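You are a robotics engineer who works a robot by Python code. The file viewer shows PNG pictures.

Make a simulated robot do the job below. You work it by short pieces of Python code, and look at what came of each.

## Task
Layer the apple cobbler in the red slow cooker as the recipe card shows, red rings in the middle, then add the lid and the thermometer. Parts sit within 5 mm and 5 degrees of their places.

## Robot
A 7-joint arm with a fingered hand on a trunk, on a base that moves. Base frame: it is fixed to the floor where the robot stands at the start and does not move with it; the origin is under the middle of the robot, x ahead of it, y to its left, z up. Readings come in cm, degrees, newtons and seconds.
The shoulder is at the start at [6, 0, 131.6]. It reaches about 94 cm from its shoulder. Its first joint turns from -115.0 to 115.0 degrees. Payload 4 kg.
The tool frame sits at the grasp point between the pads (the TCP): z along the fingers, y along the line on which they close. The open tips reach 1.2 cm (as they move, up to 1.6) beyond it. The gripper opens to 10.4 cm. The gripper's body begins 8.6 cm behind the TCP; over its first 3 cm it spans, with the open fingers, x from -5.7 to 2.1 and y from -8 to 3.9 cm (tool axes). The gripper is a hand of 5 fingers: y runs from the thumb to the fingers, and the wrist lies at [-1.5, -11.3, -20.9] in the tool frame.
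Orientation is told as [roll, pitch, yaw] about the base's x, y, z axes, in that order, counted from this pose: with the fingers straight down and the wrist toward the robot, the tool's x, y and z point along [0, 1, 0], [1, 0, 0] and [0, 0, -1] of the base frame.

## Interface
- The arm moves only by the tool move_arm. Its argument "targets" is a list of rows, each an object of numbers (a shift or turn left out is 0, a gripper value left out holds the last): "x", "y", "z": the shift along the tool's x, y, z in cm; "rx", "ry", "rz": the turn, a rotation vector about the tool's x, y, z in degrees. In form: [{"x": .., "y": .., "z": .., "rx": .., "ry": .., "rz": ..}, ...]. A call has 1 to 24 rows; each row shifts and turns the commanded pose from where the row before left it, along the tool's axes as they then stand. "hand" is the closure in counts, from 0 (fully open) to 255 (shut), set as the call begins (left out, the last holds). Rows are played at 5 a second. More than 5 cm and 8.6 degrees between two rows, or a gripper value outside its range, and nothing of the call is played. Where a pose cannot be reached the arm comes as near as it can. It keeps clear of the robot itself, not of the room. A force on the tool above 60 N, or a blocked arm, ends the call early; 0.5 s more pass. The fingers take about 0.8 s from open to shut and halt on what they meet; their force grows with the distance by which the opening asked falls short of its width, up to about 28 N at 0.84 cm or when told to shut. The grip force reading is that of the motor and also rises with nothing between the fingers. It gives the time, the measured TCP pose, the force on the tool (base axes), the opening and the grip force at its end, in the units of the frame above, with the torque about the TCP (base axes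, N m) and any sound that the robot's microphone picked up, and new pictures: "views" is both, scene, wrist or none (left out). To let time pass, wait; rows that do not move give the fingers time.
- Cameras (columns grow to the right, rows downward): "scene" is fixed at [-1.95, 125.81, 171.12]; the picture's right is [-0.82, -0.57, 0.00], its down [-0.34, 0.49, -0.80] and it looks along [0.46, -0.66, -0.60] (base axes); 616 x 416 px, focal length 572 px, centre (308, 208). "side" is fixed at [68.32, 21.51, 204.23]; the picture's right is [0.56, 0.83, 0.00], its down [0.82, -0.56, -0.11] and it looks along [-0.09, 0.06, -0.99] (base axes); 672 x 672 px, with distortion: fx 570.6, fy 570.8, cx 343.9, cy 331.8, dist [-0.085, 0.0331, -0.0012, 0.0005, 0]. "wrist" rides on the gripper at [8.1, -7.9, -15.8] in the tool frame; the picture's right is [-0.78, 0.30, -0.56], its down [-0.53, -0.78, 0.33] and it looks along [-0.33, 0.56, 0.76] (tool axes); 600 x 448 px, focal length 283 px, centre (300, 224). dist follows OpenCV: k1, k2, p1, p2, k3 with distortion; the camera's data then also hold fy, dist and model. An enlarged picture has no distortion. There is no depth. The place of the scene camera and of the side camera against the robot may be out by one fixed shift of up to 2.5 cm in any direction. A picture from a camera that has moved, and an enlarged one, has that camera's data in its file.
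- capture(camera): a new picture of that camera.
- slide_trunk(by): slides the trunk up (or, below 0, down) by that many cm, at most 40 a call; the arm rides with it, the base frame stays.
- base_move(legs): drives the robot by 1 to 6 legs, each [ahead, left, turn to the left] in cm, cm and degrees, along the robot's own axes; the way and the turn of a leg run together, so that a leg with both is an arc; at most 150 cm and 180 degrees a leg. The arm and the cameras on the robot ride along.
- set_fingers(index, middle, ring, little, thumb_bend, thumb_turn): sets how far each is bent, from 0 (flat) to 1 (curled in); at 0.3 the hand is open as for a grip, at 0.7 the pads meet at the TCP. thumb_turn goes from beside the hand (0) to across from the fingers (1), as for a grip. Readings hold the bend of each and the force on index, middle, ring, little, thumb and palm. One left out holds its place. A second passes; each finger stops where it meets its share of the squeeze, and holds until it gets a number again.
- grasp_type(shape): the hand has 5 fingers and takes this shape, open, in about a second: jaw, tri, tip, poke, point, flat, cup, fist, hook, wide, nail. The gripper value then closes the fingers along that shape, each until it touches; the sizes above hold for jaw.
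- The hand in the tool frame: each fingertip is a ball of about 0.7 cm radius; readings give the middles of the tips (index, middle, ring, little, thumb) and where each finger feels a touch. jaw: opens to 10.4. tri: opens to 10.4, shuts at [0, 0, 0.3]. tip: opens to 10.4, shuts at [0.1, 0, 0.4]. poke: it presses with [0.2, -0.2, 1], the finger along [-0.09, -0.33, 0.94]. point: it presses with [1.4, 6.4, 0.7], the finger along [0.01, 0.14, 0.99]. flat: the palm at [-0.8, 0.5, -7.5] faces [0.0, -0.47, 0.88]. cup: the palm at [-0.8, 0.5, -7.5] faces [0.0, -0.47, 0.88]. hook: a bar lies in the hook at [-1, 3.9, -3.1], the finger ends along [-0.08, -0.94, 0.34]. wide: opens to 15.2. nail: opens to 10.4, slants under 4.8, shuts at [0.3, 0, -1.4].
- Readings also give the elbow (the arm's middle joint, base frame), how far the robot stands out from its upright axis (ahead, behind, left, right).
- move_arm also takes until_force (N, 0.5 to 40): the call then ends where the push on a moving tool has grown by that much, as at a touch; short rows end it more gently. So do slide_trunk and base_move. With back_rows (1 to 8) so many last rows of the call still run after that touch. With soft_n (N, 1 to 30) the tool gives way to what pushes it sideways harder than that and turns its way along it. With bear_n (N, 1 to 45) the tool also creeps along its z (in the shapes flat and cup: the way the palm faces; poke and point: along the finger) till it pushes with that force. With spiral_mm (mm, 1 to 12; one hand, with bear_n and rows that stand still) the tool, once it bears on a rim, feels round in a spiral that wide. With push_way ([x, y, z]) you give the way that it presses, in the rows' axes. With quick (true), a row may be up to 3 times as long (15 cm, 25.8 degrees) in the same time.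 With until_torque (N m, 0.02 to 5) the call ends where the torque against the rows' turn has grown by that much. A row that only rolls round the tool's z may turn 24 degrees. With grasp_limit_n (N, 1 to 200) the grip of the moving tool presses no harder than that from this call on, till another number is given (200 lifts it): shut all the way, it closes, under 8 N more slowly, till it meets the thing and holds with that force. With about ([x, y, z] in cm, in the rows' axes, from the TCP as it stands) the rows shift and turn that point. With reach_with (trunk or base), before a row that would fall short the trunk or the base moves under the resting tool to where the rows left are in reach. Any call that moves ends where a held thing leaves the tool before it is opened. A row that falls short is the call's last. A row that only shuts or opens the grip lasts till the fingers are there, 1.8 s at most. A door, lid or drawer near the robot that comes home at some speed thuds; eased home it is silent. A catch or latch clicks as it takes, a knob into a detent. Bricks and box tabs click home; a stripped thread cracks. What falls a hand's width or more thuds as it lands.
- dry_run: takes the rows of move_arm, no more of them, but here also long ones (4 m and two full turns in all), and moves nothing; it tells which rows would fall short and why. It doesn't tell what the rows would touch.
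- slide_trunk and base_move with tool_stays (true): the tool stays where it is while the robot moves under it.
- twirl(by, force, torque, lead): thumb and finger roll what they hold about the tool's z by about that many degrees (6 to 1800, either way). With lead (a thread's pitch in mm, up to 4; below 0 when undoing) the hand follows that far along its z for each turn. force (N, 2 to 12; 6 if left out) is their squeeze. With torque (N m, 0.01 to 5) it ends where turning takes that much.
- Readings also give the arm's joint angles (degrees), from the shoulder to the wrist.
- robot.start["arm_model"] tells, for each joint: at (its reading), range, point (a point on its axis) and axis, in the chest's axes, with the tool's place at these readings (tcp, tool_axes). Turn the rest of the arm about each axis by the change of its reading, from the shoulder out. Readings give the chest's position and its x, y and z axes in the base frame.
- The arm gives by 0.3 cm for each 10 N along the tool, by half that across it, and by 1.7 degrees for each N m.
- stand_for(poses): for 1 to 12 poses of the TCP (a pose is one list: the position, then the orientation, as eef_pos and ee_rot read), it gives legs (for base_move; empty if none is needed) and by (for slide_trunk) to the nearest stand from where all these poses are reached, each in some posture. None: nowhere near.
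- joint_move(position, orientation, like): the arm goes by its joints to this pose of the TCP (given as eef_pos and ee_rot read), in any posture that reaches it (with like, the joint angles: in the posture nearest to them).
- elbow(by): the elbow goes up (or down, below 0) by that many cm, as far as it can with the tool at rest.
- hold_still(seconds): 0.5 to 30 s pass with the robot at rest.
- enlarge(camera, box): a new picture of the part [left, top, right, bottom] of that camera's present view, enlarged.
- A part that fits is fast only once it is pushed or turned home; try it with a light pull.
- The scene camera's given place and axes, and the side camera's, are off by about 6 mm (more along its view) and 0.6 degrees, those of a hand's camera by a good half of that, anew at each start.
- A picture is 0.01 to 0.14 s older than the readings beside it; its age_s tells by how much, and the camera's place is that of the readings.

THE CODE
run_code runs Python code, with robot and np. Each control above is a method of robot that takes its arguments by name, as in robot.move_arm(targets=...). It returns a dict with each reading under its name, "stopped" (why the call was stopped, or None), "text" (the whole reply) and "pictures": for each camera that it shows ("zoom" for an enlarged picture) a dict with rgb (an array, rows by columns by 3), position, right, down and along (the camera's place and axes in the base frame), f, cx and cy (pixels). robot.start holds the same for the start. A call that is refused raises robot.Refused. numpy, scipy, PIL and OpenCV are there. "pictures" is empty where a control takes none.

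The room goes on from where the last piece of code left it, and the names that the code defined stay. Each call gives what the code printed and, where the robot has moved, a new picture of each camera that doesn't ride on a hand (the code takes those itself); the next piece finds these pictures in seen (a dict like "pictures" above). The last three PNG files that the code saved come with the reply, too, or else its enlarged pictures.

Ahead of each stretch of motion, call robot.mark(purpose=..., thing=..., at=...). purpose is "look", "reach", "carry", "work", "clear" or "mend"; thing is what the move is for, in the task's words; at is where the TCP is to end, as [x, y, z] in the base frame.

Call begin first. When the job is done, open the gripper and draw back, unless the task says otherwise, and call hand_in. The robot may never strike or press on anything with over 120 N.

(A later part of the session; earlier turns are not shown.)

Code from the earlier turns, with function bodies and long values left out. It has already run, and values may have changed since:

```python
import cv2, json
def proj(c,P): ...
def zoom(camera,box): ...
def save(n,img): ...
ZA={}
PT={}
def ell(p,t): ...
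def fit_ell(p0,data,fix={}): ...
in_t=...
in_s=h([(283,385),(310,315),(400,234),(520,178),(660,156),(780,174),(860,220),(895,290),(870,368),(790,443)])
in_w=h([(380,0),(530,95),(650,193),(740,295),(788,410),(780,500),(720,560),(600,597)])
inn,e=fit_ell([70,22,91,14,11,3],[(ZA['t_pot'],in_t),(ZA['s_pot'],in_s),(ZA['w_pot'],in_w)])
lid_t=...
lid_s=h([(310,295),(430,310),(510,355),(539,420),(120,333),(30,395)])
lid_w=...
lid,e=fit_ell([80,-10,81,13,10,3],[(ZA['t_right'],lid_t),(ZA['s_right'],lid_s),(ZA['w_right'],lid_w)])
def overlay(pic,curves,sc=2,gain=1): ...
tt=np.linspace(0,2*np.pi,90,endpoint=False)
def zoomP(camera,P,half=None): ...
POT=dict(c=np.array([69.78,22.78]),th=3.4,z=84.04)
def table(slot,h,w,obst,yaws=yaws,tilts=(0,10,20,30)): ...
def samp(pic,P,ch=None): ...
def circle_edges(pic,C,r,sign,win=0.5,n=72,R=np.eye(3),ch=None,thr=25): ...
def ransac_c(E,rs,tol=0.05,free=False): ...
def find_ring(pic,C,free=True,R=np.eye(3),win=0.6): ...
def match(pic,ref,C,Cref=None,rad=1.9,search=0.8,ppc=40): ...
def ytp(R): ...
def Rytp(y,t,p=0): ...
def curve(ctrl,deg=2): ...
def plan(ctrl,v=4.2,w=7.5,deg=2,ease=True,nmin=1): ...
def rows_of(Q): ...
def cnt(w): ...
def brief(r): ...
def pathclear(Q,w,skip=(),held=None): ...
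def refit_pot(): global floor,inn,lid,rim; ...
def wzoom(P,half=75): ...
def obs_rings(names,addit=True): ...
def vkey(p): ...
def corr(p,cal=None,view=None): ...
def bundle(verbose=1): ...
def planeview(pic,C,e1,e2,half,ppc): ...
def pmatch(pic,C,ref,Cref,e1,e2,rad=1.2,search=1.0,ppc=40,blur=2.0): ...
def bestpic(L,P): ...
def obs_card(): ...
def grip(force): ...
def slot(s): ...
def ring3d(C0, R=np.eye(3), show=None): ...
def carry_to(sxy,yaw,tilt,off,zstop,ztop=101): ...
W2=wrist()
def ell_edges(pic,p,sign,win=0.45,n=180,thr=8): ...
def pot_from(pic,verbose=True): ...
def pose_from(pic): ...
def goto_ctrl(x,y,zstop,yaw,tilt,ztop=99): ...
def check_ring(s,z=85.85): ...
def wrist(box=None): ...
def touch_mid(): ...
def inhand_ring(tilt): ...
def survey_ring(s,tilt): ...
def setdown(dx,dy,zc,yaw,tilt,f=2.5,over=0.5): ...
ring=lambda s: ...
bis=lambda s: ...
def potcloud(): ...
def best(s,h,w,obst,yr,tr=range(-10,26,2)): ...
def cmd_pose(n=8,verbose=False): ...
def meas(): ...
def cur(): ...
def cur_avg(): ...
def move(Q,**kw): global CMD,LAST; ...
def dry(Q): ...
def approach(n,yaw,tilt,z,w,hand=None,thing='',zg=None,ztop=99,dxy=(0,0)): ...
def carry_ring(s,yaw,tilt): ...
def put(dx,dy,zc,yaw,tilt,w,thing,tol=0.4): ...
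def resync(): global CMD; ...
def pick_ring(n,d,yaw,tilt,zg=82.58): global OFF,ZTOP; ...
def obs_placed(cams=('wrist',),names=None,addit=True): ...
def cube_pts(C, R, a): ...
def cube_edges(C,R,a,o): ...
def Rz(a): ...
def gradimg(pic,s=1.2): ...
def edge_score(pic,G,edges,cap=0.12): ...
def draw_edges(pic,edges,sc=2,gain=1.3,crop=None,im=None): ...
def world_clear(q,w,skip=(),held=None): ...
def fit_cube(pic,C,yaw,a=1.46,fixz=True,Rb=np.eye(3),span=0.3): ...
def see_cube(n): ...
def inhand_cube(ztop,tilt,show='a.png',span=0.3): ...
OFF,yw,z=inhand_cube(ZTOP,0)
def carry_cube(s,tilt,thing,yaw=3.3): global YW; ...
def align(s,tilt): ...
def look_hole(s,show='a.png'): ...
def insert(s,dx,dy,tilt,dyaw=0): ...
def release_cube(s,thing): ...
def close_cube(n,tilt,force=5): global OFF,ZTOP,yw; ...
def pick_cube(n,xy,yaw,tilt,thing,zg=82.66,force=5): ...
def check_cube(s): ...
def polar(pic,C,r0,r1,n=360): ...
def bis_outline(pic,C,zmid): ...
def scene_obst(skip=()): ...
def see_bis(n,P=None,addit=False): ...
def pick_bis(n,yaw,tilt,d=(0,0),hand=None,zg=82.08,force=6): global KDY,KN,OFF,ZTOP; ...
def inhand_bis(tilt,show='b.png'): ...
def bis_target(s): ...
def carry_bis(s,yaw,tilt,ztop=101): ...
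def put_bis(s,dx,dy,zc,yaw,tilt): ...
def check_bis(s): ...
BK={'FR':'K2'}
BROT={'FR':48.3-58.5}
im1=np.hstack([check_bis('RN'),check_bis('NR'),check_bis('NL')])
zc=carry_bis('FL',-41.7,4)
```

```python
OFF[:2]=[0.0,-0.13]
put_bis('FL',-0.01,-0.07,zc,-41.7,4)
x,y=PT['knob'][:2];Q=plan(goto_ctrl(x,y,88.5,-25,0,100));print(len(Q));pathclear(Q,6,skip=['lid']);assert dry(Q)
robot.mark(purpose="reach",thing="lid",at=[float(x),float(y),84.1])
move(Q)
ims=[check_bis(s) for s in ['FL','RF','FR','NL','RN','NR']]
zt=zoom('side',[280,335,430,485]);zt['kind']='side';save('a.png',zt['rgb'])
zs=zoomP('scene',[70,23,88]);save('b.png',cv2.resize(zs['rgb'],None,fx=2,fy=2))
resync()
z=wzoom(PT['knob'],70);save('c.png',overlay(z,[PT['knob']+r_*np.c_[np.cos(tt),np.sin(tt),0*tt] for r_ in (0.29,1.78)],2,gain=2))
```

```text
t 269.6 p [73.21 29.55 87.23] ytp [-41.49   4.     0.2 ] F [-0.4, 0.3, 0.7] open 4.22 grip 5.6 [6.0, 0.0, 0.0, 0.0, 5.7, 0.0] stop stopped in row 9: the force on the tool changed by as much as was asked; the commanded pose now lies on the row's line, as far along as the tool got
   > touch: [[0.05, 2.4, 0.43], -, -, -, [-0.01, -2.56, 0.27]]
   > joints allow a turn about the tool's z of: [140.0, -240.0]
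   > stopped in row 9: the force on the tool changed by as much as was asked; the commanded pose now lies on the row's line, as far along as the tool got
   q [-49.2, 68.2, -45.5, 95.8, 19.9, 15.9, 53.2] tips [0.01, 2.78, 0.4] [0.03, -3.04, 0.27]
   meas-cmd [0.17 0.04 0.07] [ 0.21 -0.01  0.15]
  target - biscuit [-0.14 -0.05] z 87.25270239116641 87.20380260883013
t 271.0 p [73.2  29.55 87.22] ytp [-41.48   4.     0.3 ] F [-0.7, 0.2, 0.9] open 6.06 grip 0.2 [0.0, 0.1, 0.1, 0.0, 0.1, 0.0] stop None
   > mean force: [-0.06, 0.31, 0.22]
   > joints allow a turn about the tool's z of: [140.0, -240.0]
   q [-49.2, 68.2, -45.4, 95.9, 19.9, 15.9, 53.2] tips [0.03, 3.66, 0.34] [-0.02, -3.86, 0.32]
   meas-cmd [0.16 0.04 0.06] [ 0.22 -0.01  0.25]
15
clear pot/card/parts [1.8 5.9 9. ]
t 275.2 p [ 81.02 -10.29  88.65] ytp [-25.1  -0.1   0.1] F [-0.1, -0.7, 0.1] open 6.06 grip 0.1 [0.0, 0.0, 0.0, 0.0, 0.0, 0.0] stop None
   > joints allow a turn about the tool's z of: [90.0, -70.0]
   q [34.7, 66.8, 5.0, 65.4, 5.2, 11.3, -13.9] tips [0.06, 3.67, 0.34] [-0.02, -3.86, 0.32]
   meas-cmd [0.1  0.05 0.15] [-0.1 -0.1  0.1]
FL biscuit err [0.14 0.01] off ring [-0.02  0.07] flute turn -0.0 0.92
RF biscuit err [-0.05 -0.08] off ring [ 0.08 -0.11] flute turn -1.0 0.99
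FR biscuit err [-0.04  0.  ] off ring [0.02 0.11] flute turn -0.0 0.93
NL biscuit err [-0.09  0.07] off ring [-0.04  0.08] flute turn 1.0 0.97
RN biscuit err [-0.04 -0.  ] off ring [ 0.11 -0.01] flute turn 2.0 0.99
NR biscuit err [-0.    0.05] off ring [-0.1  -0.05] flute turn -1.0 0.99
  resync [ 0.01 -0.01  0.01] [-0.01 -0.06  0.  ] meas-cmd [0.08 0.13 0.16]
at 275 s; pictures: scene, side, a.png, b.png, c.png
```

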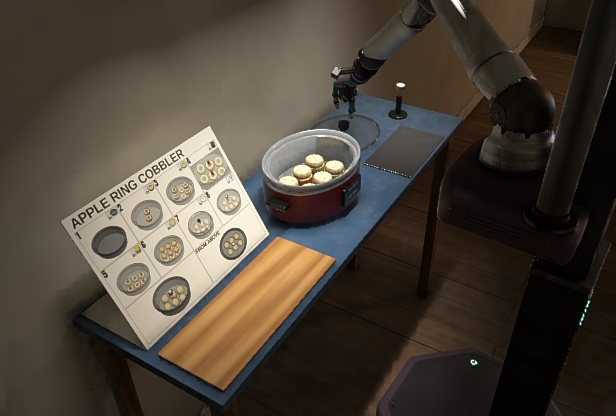

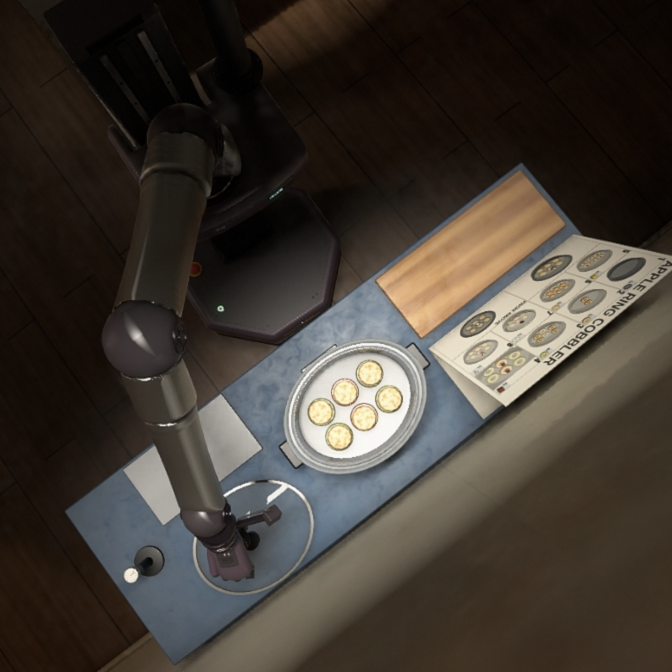

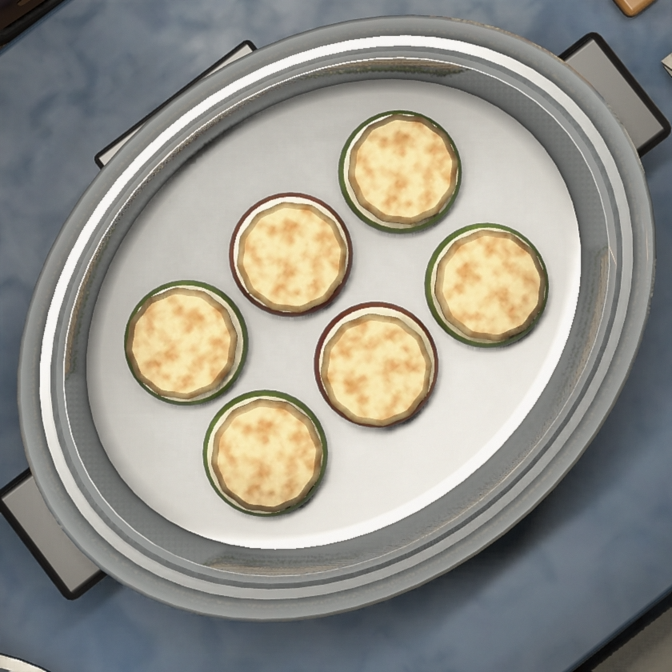

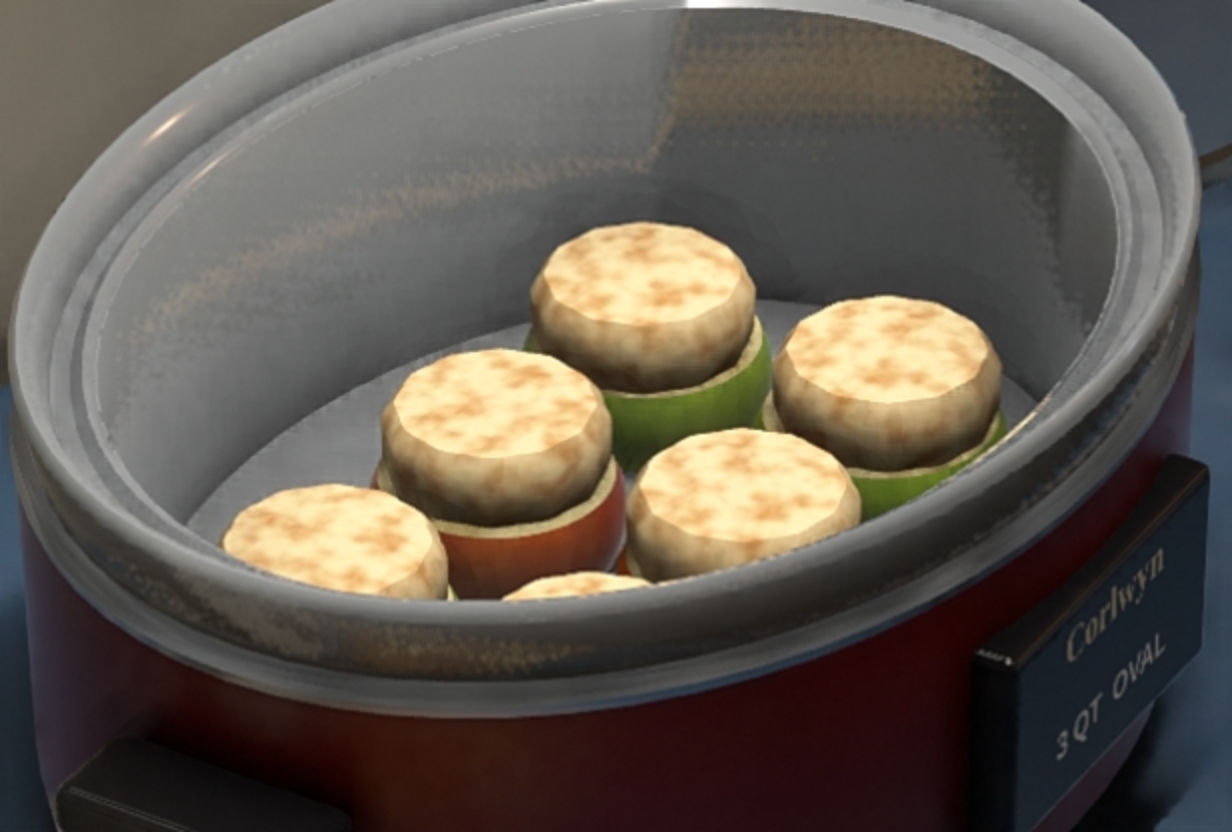

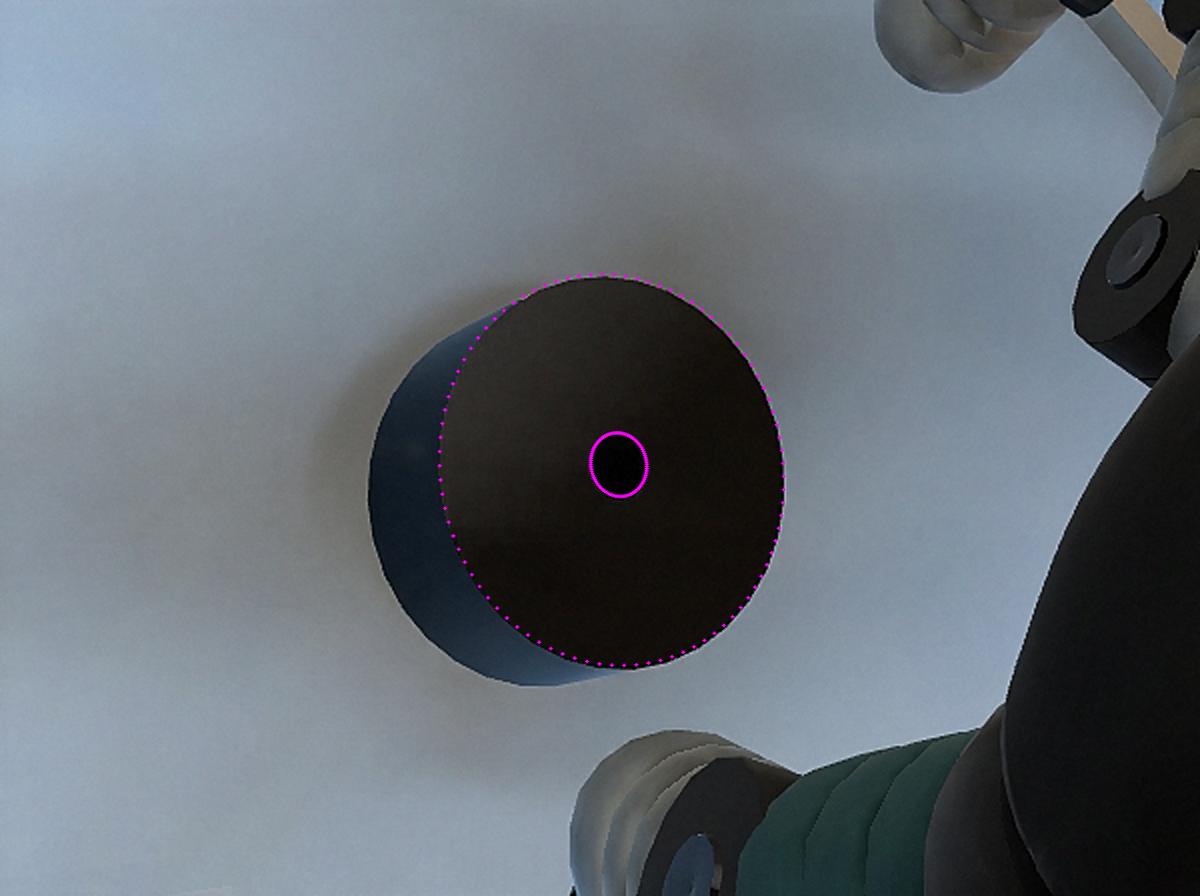

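```python
for hh in (1.2,1.4,1.6): print(hh,(proj(corr(z),PT['knob']-[0,0,hh]+1.8*np.c_[np.cos(tt),np.sin(tt),0*tt])*2).min(0))
refit=lambda p,data:fit_ell(p,data)[0]
inn=refit(inn,[(ZA['t_pot'],in_t),(ZA['s_pot'],in_s),(ZA['w_pot'],in_w)]);lid=refit(lid,[(ZA['t_right'],lid_t),(ZA['s_right'],lid_s),(ZA['w_right'],lid_w)]);print(inn,lid)
zl=ZA['t_right'];l2=lid.copy();l2[2]=81.0
for sign,dd in ((-1,0),(1,-0.5)):
    l3=l2+[0,0,0,dd,dd,0];t_,d_,E_,N_=ell_edges(zl,l3,sign,win=0.35);lf,e=fit_ell(l3,[(zl,proj(corr(zl),E_))],fix={2:81.0});print('lid edge',lf,e,len(t_))
    if sign<0: LID=lf
def unwrap(pic,p,r0=-1,r1=2.5,ppc=100):
    t=np.linspace(0,2*np.pi,1400,endpoint=False);P=ell(p,t);T=ell(p,t+1e-3)-P;N=np.c_[T[:,1],-T[:,0],0*t];N/=np.linalg.norm(N,axis=1)[:,None]
    rr=np.arange(r0,r1,1/ppc);uv=proj(corr(pic),(P[None]+N[None]*rr[:,None,None]).reshape(-1,3)).reshape(len(rr),-1,2).astype(np.float32)-.5
    im=cv2.remap(pic['rgb'],uv[...,0],uv[...,1],cv2.INTER_CUBIC)
    for r_ in np.arange(r0,r1,0.5): im[int((r_-r0)*ppc),::10]=(255,0,255)
    return im
base=np.array([*POT['c'],91.6,12.85,10.2,3.3])
save('a.png',np.vstack([unwrap(zt,base),unwrap(W2,base),unwrap(zl,np.array([*LID[:3],12.85,10.2,LID[5]]))]))
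```

```text
1.2 [383.47 299.85]
1.4 [374.89 304.24]
1.6 [366.43 308.58]
[70.05 23.03 91.57 12.84 10.2   3.37] [ 80.87 -10.34  80.77  13.79  10.95   3.73]
lid edge [ 80.89 -10.31  81.    13.77  10.81   3.17] 0.011775710997776584 180
lid edge [ 80.91 -10.31  81.    13.15  10.32   3.02] 0.01115176197523822 180
at 275 s; pictures: a.png
```

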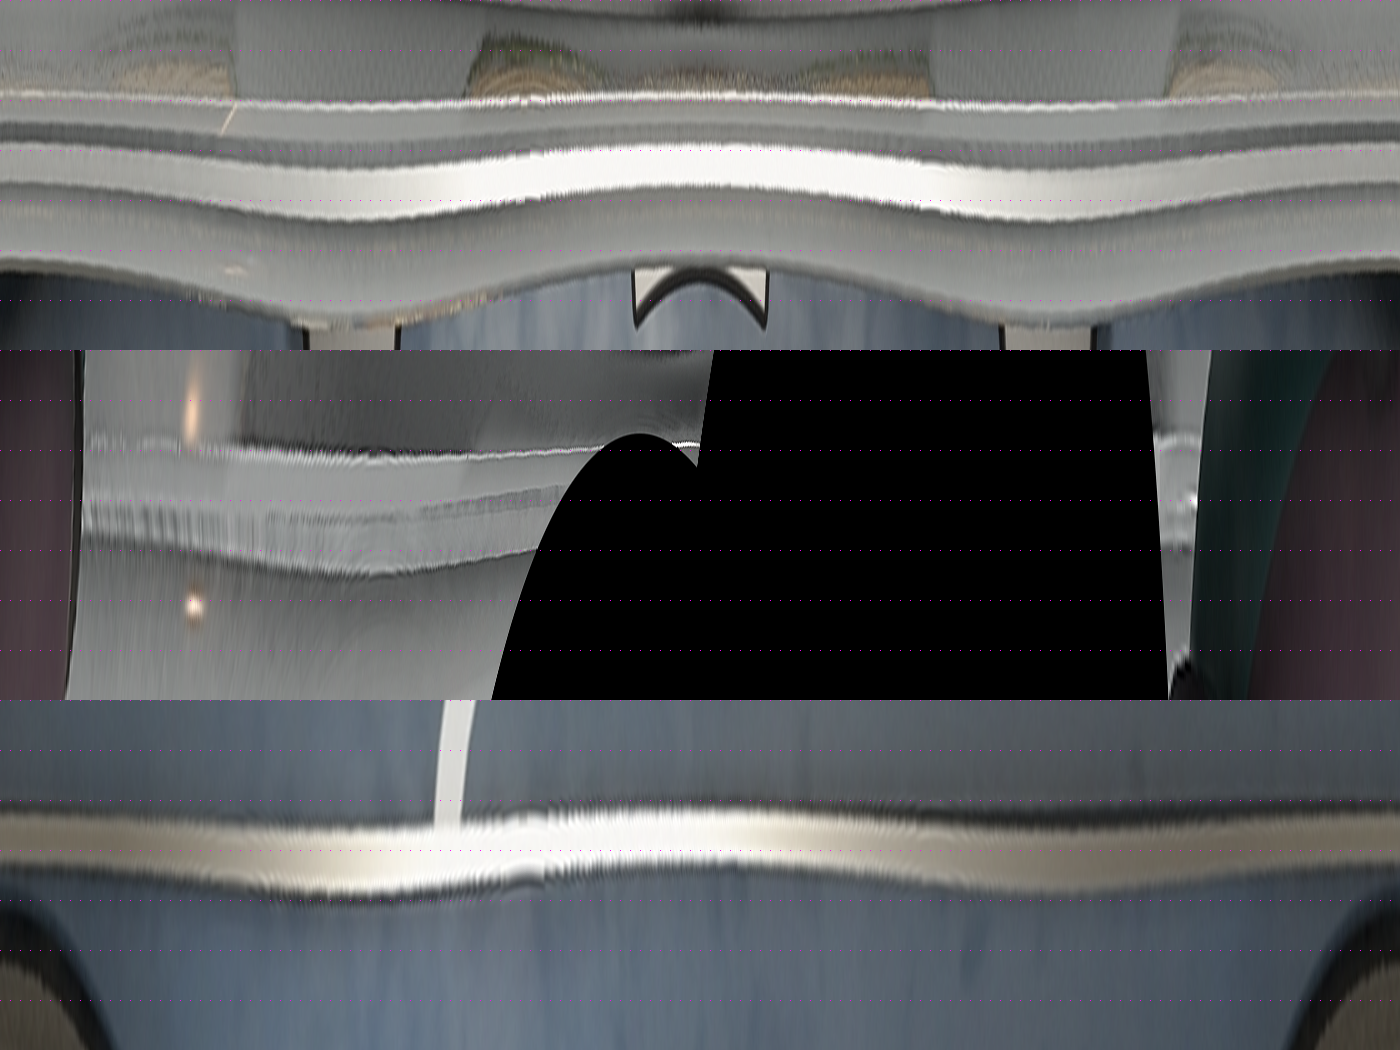

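```python
r=robot.grasp_type(shape='tri');LAST=r;brief(r);print(r['fingertips'])
```

```text
t 276.1 p [ 81.03 -10.27  88.67] ytp [-25.1  -0.1   0.1] F [0.8, -0.3, 0.9] open 9.5 grip 0.1 [0.0, 0.0, 0.0, 0.0, 0.0, 0.0] stop None
   q [34.7, 66.8, 5.0, 65.4, 5.2, 11.3, -13.8] tips [0.92, 5.78, 0.3] [-0.03, -5.84, 0.1]
[[0.92, 5.78, 0.3], [-1.01, 5.51, 0.46], [-2.47, -0.69, -5.49], [-3.57, -0.75, -6.26], [-0.03, -5.84, 0.1]]
at 276 s; pictures: scene, side
```

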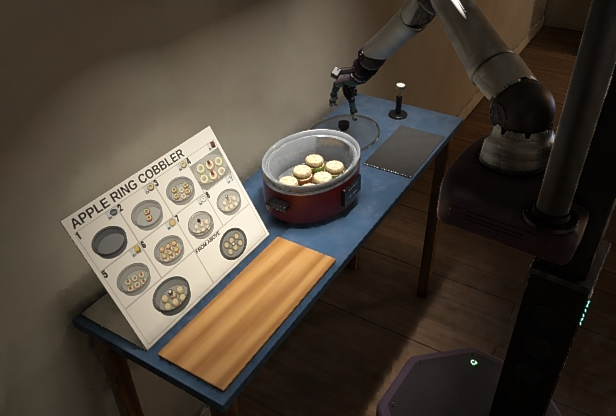

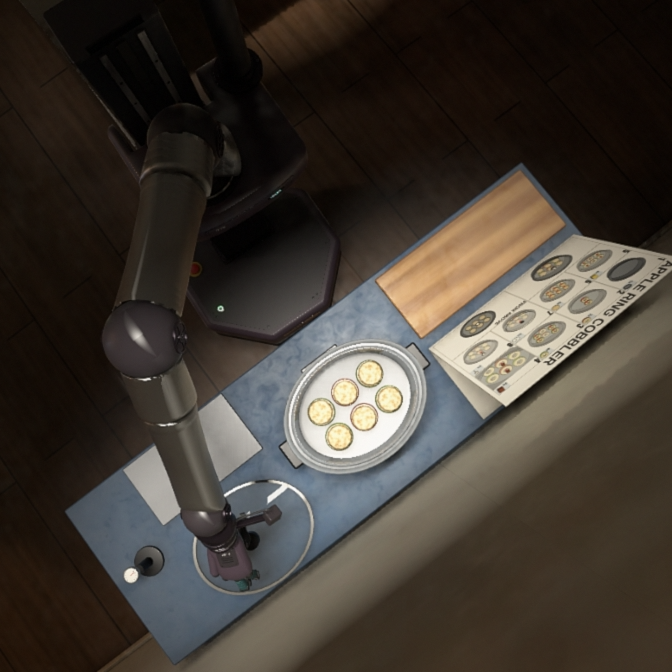

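```python
x,y=PT['knob'][:2]+[-0.02,-0.06]
robot.mark(purpose="reach",thing="lid",at=[float(x),float(y),84.1])
Q=plan([[x,y,86,-25,0],[x,y,84.05,-25,0]],v=1.5,nmin=3);assert dry(Q)
r=move(Q,hand=cnt(5.2));print(r['fingertips'])
p,R=cur_avg();print('knob in tool',R.T@(PT['knob']-p))
assert abs(p[2]-84.1)<0.25
r=grip(20);print(r['fingertips'])
z=wzoom(PT['knob'],70);save('a.png',overlay(z,[PT['knob']+r_*np.c_[np.cos(tt),np.sin(tt),0*tt] for r_ in (0.29,1.78)],2,gain=2))
zs=zoomP('scene',PT['knob']);save('b.png',cv2.resize(np.clip(zs['rgb']*1.5,0,255).astype(np.uint8),None,fx=2,fy=2))
```

```text
t 278.4 p [ 80.91 -10.34  84.04] ytp [-25.1  -0.1   0.1] F [0.3, 0.4, -0.1] open 4.95 grip 0.0 [0.0, 0.0, 0.0, 0.0, 0.1, 0.0] stop None
   > joints allow a turn about the tool's z of: [90.0, -60.0]
   q [35.3, 72.6, 5.8, 62.5, 4.8, 8.4, -14.7] tips [0.94, 3.25, 0.41] [-0.12, -2.9, 0.34]
   meas-cmd [ 0.01  0.06 -0.01] [-0.1 -0.1  0.1]
[[0.94, 3.25, 0.41], [-0.84, 3.28, 0.36], [-2.45, -0.69, -5.73], [-3.58, -0.77, -6.29], [-0.12, -2.9, 0.34]]
knob in tool [-0.08  0.04 -0.46]
t 280.3 p [ 80.88 -10.36  84.01] ytp [-25.3  -0.1   0.1] F [-1.4, -0.6, -0.1] open 2.66 grip 20.2 [9.5, 8.0, 0.0, 0.0, 17.5, 0.0] stop None
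   > mean force: [-0.16, -0.12, 0.01]
   > touch: [[0.78, 1.54, 0.35], [-0.57, 1.58, 0.43], -, -, [0.08, -1.72, 0.31]]
   > joints allow a turn about the tool's z of: [90.0, -60.0]
   q [35.3, 72.6, 5.8, 62.5, 4.8, 8.3, -14.7] tips [0.83, 1.98, 0.41] [0.03, -2.08, 0.29]
   meas-cmd [-0.02  0.04 -0.04] [-0.3 -0.1  0.1]
[[0.83, 1.98, 0.41], [-0.91, 1.97, 0.34], [-2.5, -0.75, -6.21], [-3.54, -0.77, -6.74], [0.03, -2.08, 0.29]]
at 280 s; pictures: scene, side, a.png, b.png
```

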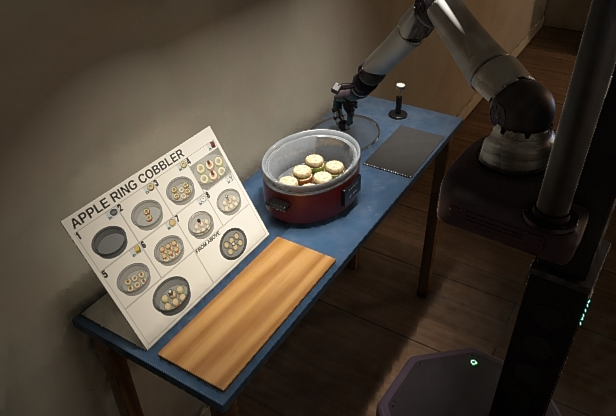

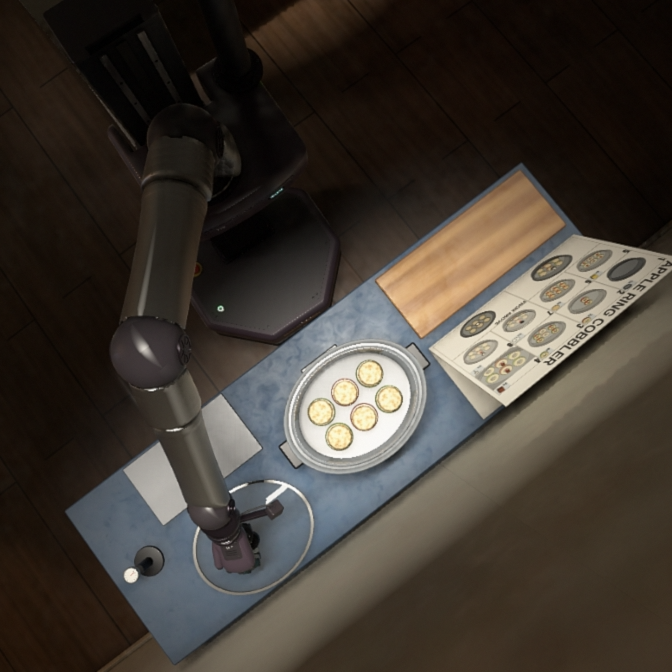

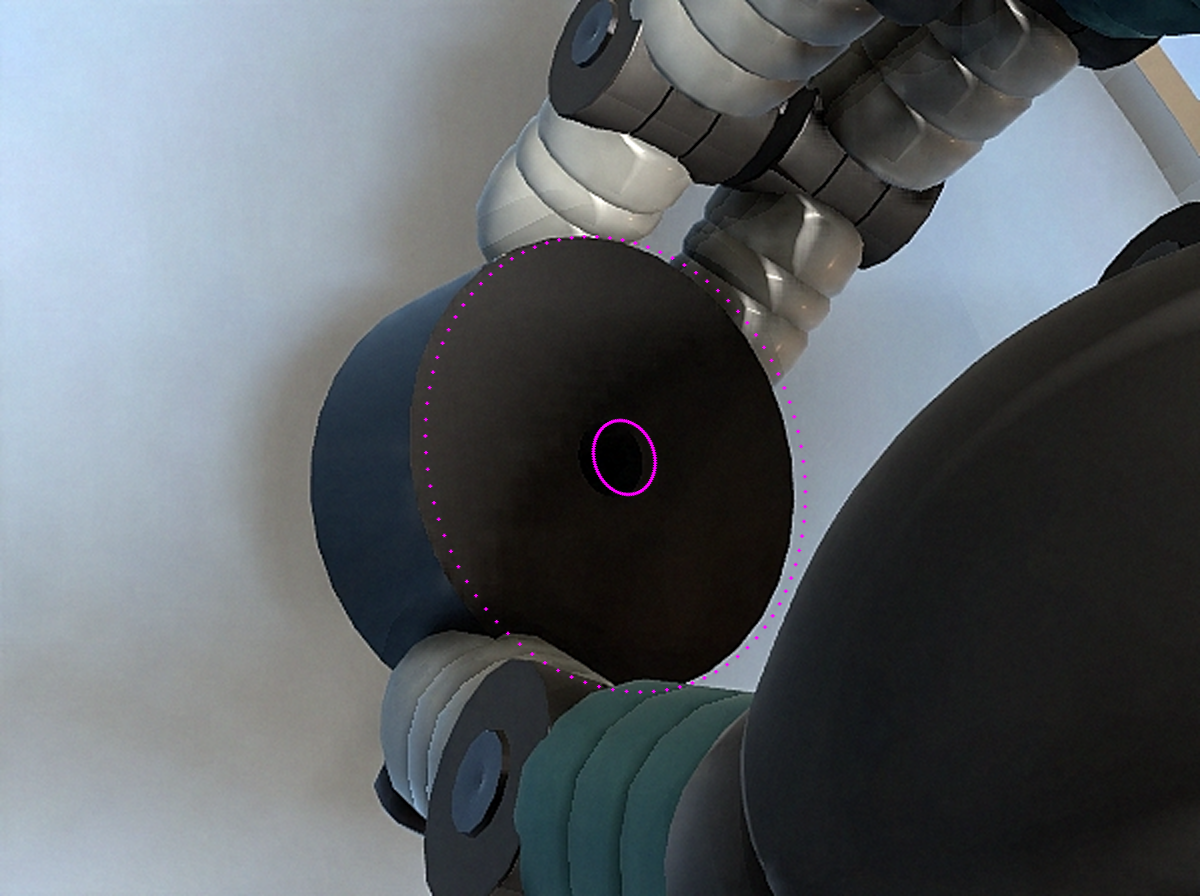

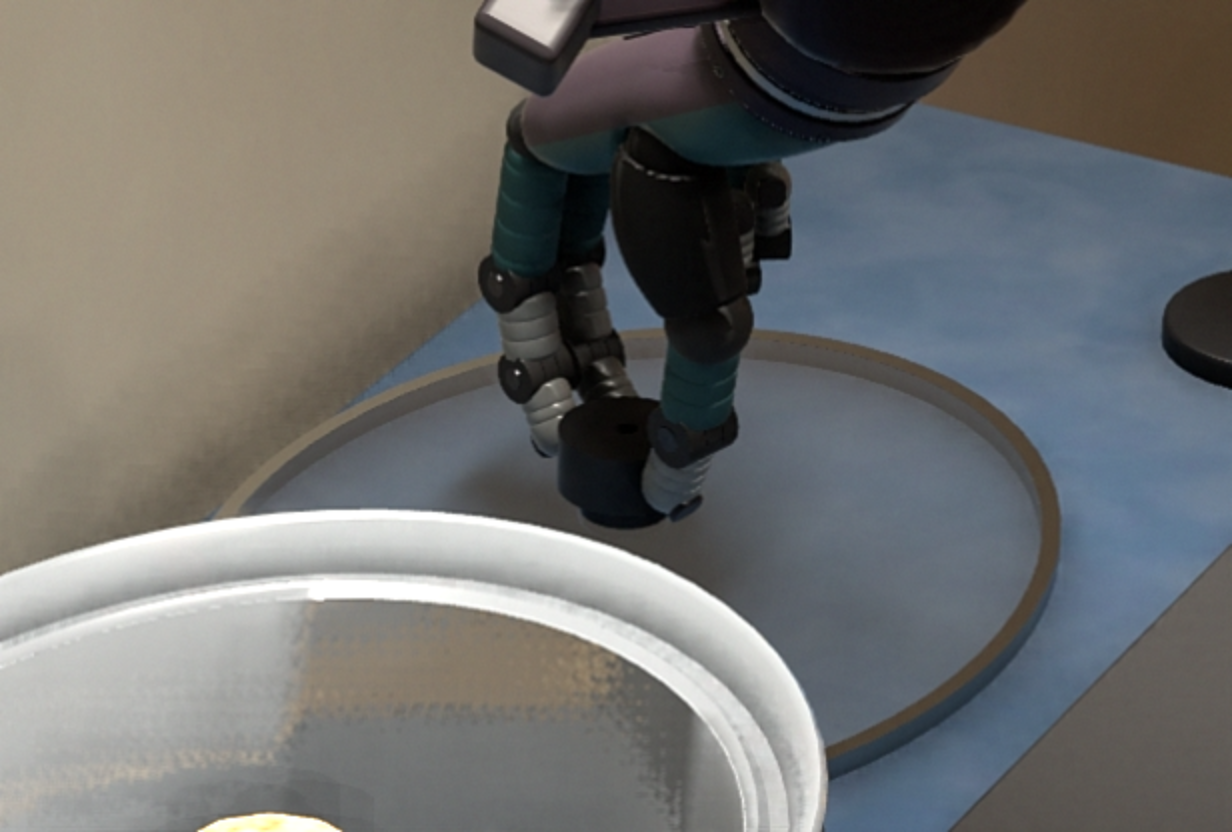

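```python
pc,Rc=cur();tx,ty=POT['c']-(Rc@[0.04,0,0])[:2]
robot.mark(purpose="carry",thing="lid",at=[float(tx),float(ty),95.3])
Q=plan([[pc[0],pc[1],91,-25,0],[pc[0]-0.5,pc[1],102,-25,0],[tx,ty,103,-25,0],[tx,ty,100.5,-25,0],[tx,ty,97.6,-25,0]],v=3.2);print(np.round(Q[:,:3],1));assert dry(Q)
r=move(Q);print(r['fingertips'])
zt=zoom('side',[275,330,435,490]);zt['kind']='side';zs=zoom('scene',[245,110,385,205]);zs['kind']='scene';w_=wrist()
p,R=cur_avg();LC=np.array([*(p+R@[0.04,0,0])[:2],81.0+p[2]-84.04,*LID[3:]])
save('a.png',overlay(zt,[ell(LC,tt)]));save('b.png',overlay(zs,[ell(LC,tt)],gain=1.3));save('c.png',overlay(w_,[ell(LC,tt)],gain=1.2))
```

```text
[[ 80.9 -10.4  85.7]
 [ 80.9 -10.4  88.5]
 [ 80.8 -10.4  91.5]
 [ 80.7 -10.4  94.6]
 [ 80.5 -10.2  97.6]
 [ 79.8  -8.2  99.8]
 [ 79.   -5.6 101. ]
 [ 78.1  -2.7 101.7]
 [ 77.1   0.2 102.1]
 [ 76.2   3.1 102.3]
 [ 75.3   6.  102.5]
 [ 74.4   8.9 102.6]
 [ 73.5  11.8 102.6]
 [ 72.6  14.8 102.6]
 [ 71.7  17.7 102.6]
 [ 70.8  20.6 102.4]
 [ 70.   23.  101.4]
 [ 70.   23.   99. ]
 [ 70.   23.   97.6]]
t 285.5 p [70.01 23.1  97.51] ytp [-25.3   0.    0.1] F [-0.6, -0.6, -4.5] open 2.55 grip 20.0 [10.7, 7.4, 0.0, 0.0, 17.7, 0.1] stop None
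   > touch: [[0.94, 1.72, 0.46], [-0.63, 1.57, 0.3], -, -, [0.11, -1.54, 0.3]]
   > joints allow a turn about the tool's z of: [180.0, -230.0]
   q [-30.3, 39.4, -32.7, 113.5, 9.9, 0.0, 25.0] tips [0.85, 2.12, 0.42] [0.04, -2.11, 0.26]
   meas-cmd [-0.04  0.06 -0.09] [-0.3  0.   0.1]
[[0.85, 2.12, 0.42], [-0.91, 1.97, 0.34], [-2.5, -0.38, -6.44], [-3.76, -0.61, -7.06], [0.04, -2.11, 0.26]]
at 286 s; pictures: scene, side, a.png, b.png, c.png
```

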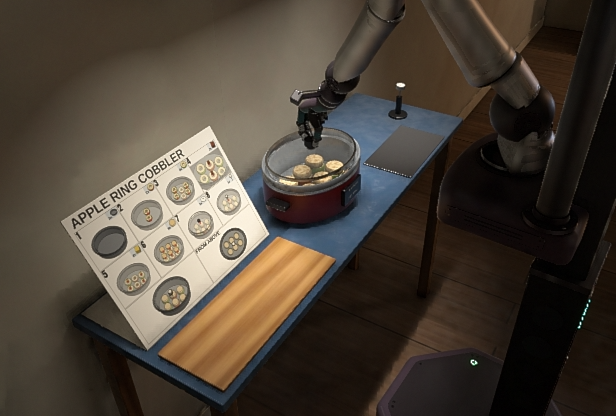

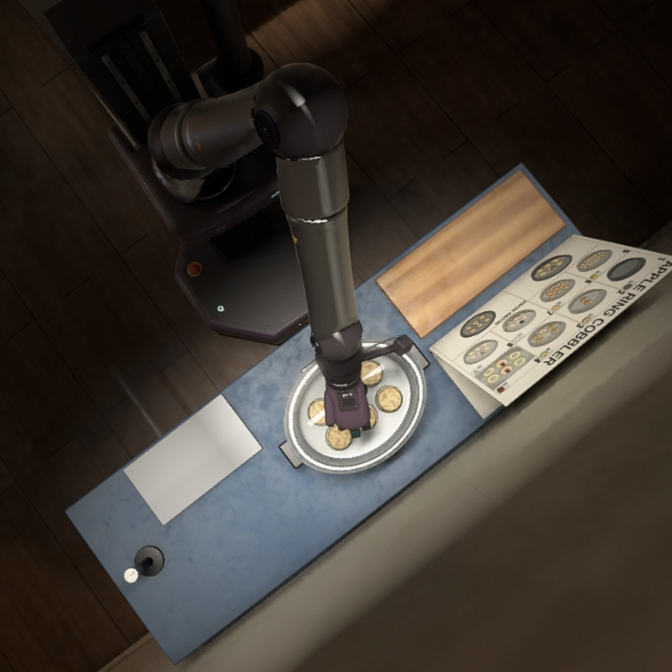

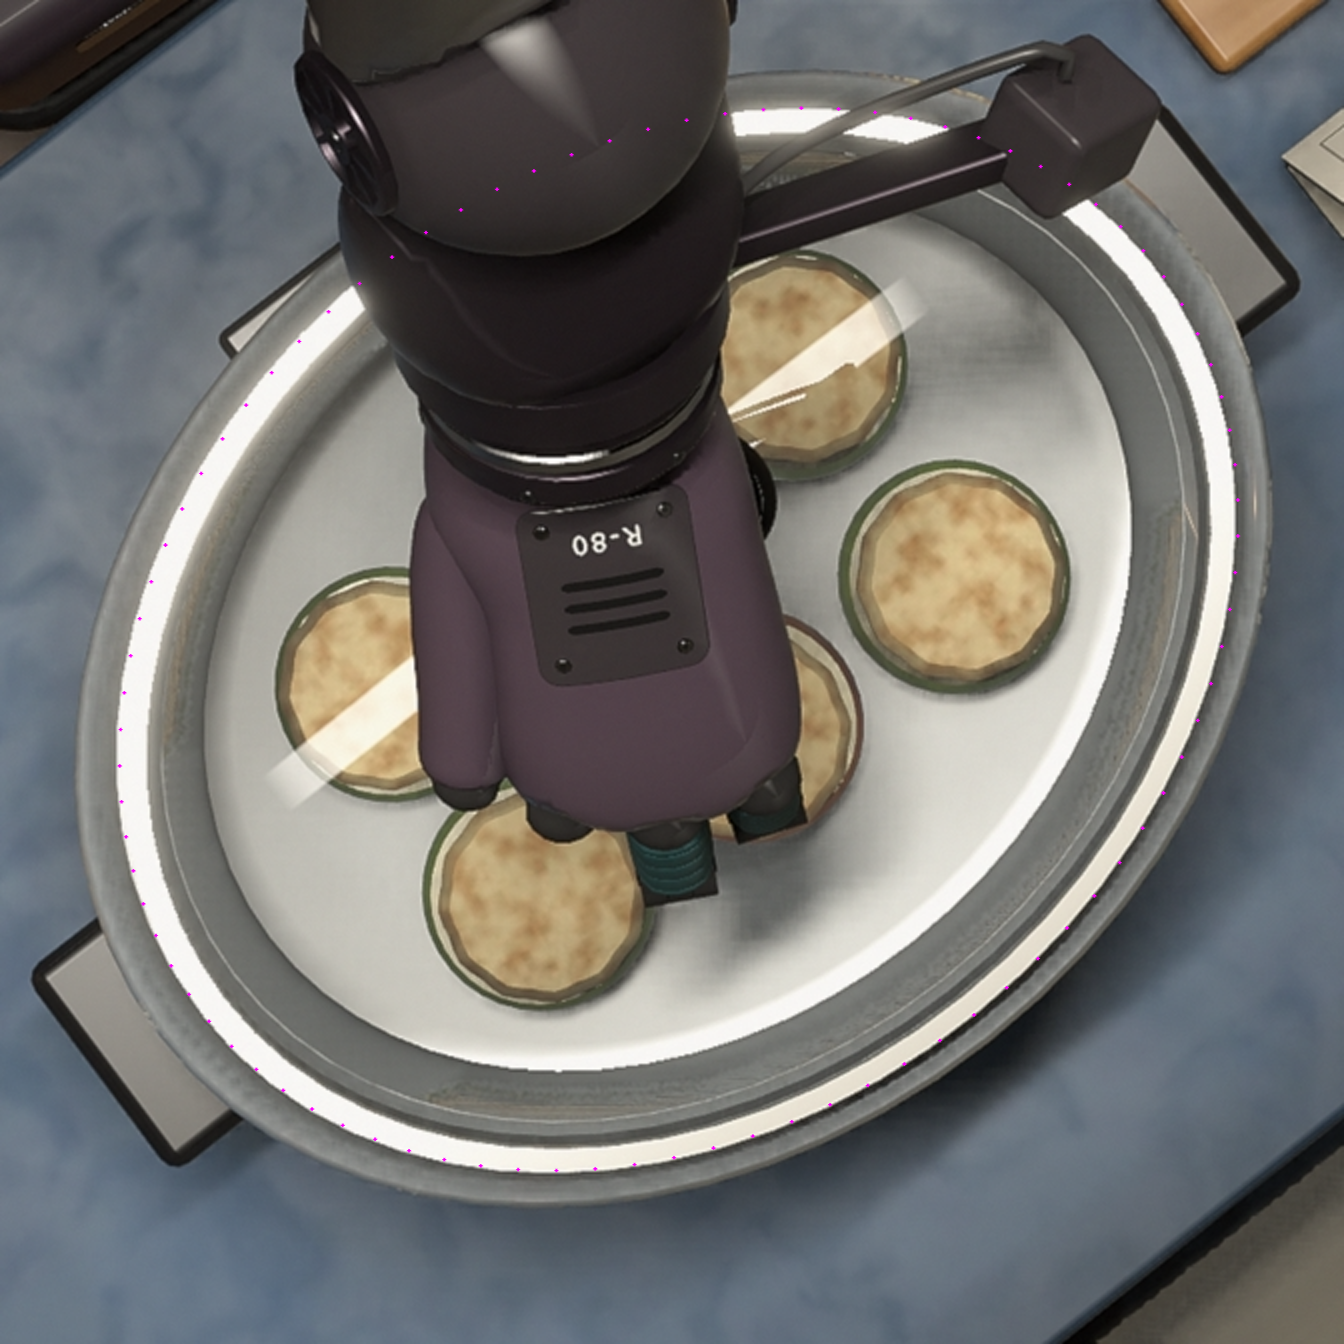

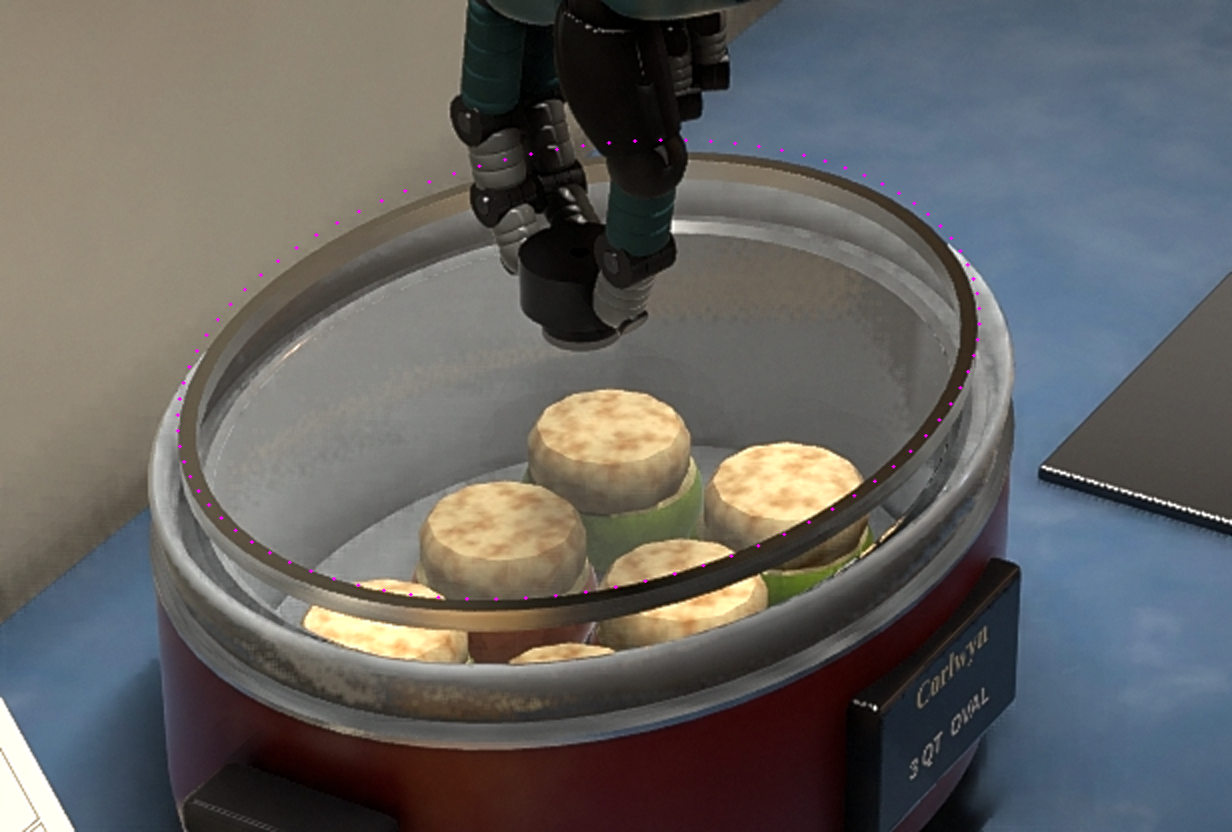

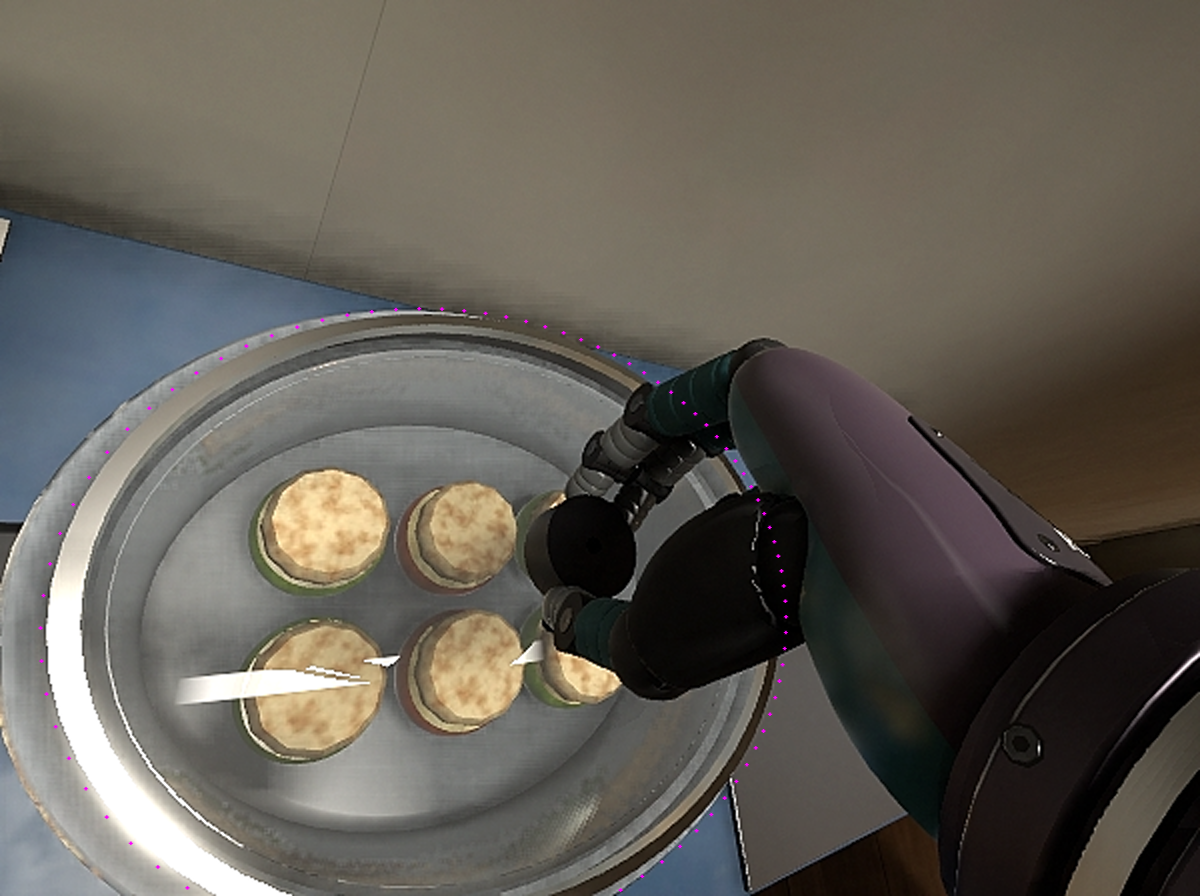

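```python
r=setdown(0.05,0,95.25,-24.8,0,f=4.5,over=0.6)
zt=zoom('side',[275,330,435,490]);zt['kind']='side';zs=zoom('scene',[245,110,385,205]);zs['kind']='scene'
p,R=cur_avg();LC=np.array([*(p+R@[0.04,0,0])[:2],80.8+p[2]-84.04,*LID[3:]]);print(LC)
save('a.png',overlay(zt,[ell(LC,tt)]));save('b.png',overlay(zs,[ell(LC,tt)],gain=1.3))
```

```text
t 287.4 p [70.13 23.17 95.59] ytp [-24.6   0.1   0.1] F [-0.6, 1.0, -1.6] open 2.55 grip 20.2 [11.2, 8.4, 0.1, 0.0, 18.2, 0.1] stop stopped in row 7: the force on the tool changed by as much as was asked; the commanded pose now lies on the row's line, as far along as the tool got
   > touch: [[0.78, 1.68, 0.46], [-0.63, 1.62, 0.39], -, -, [0.04, -1.67, 0.26]]
   > joints allow a turn about the tool's z of: [180.0, -230.0]
   > stopped in row 7: the force on the tool changed by as much as was asked; the commanded pose now lies on the row's line, as far along as the tool got
   q [-28.4, 41.9, -30.4, 113.1, 10.0, -2.5, 25.0] tips [0.88, 2.05, 0.4] [0.06, -2.15, 0.29]
   meas-cmd [0.04 0.11 0.08] [0.18 0.06 0.13]
[70.22 23.23 92.43 13.77 10.81  3.17]
at 287 s; pictures: scene, side, a.png, b.png
```

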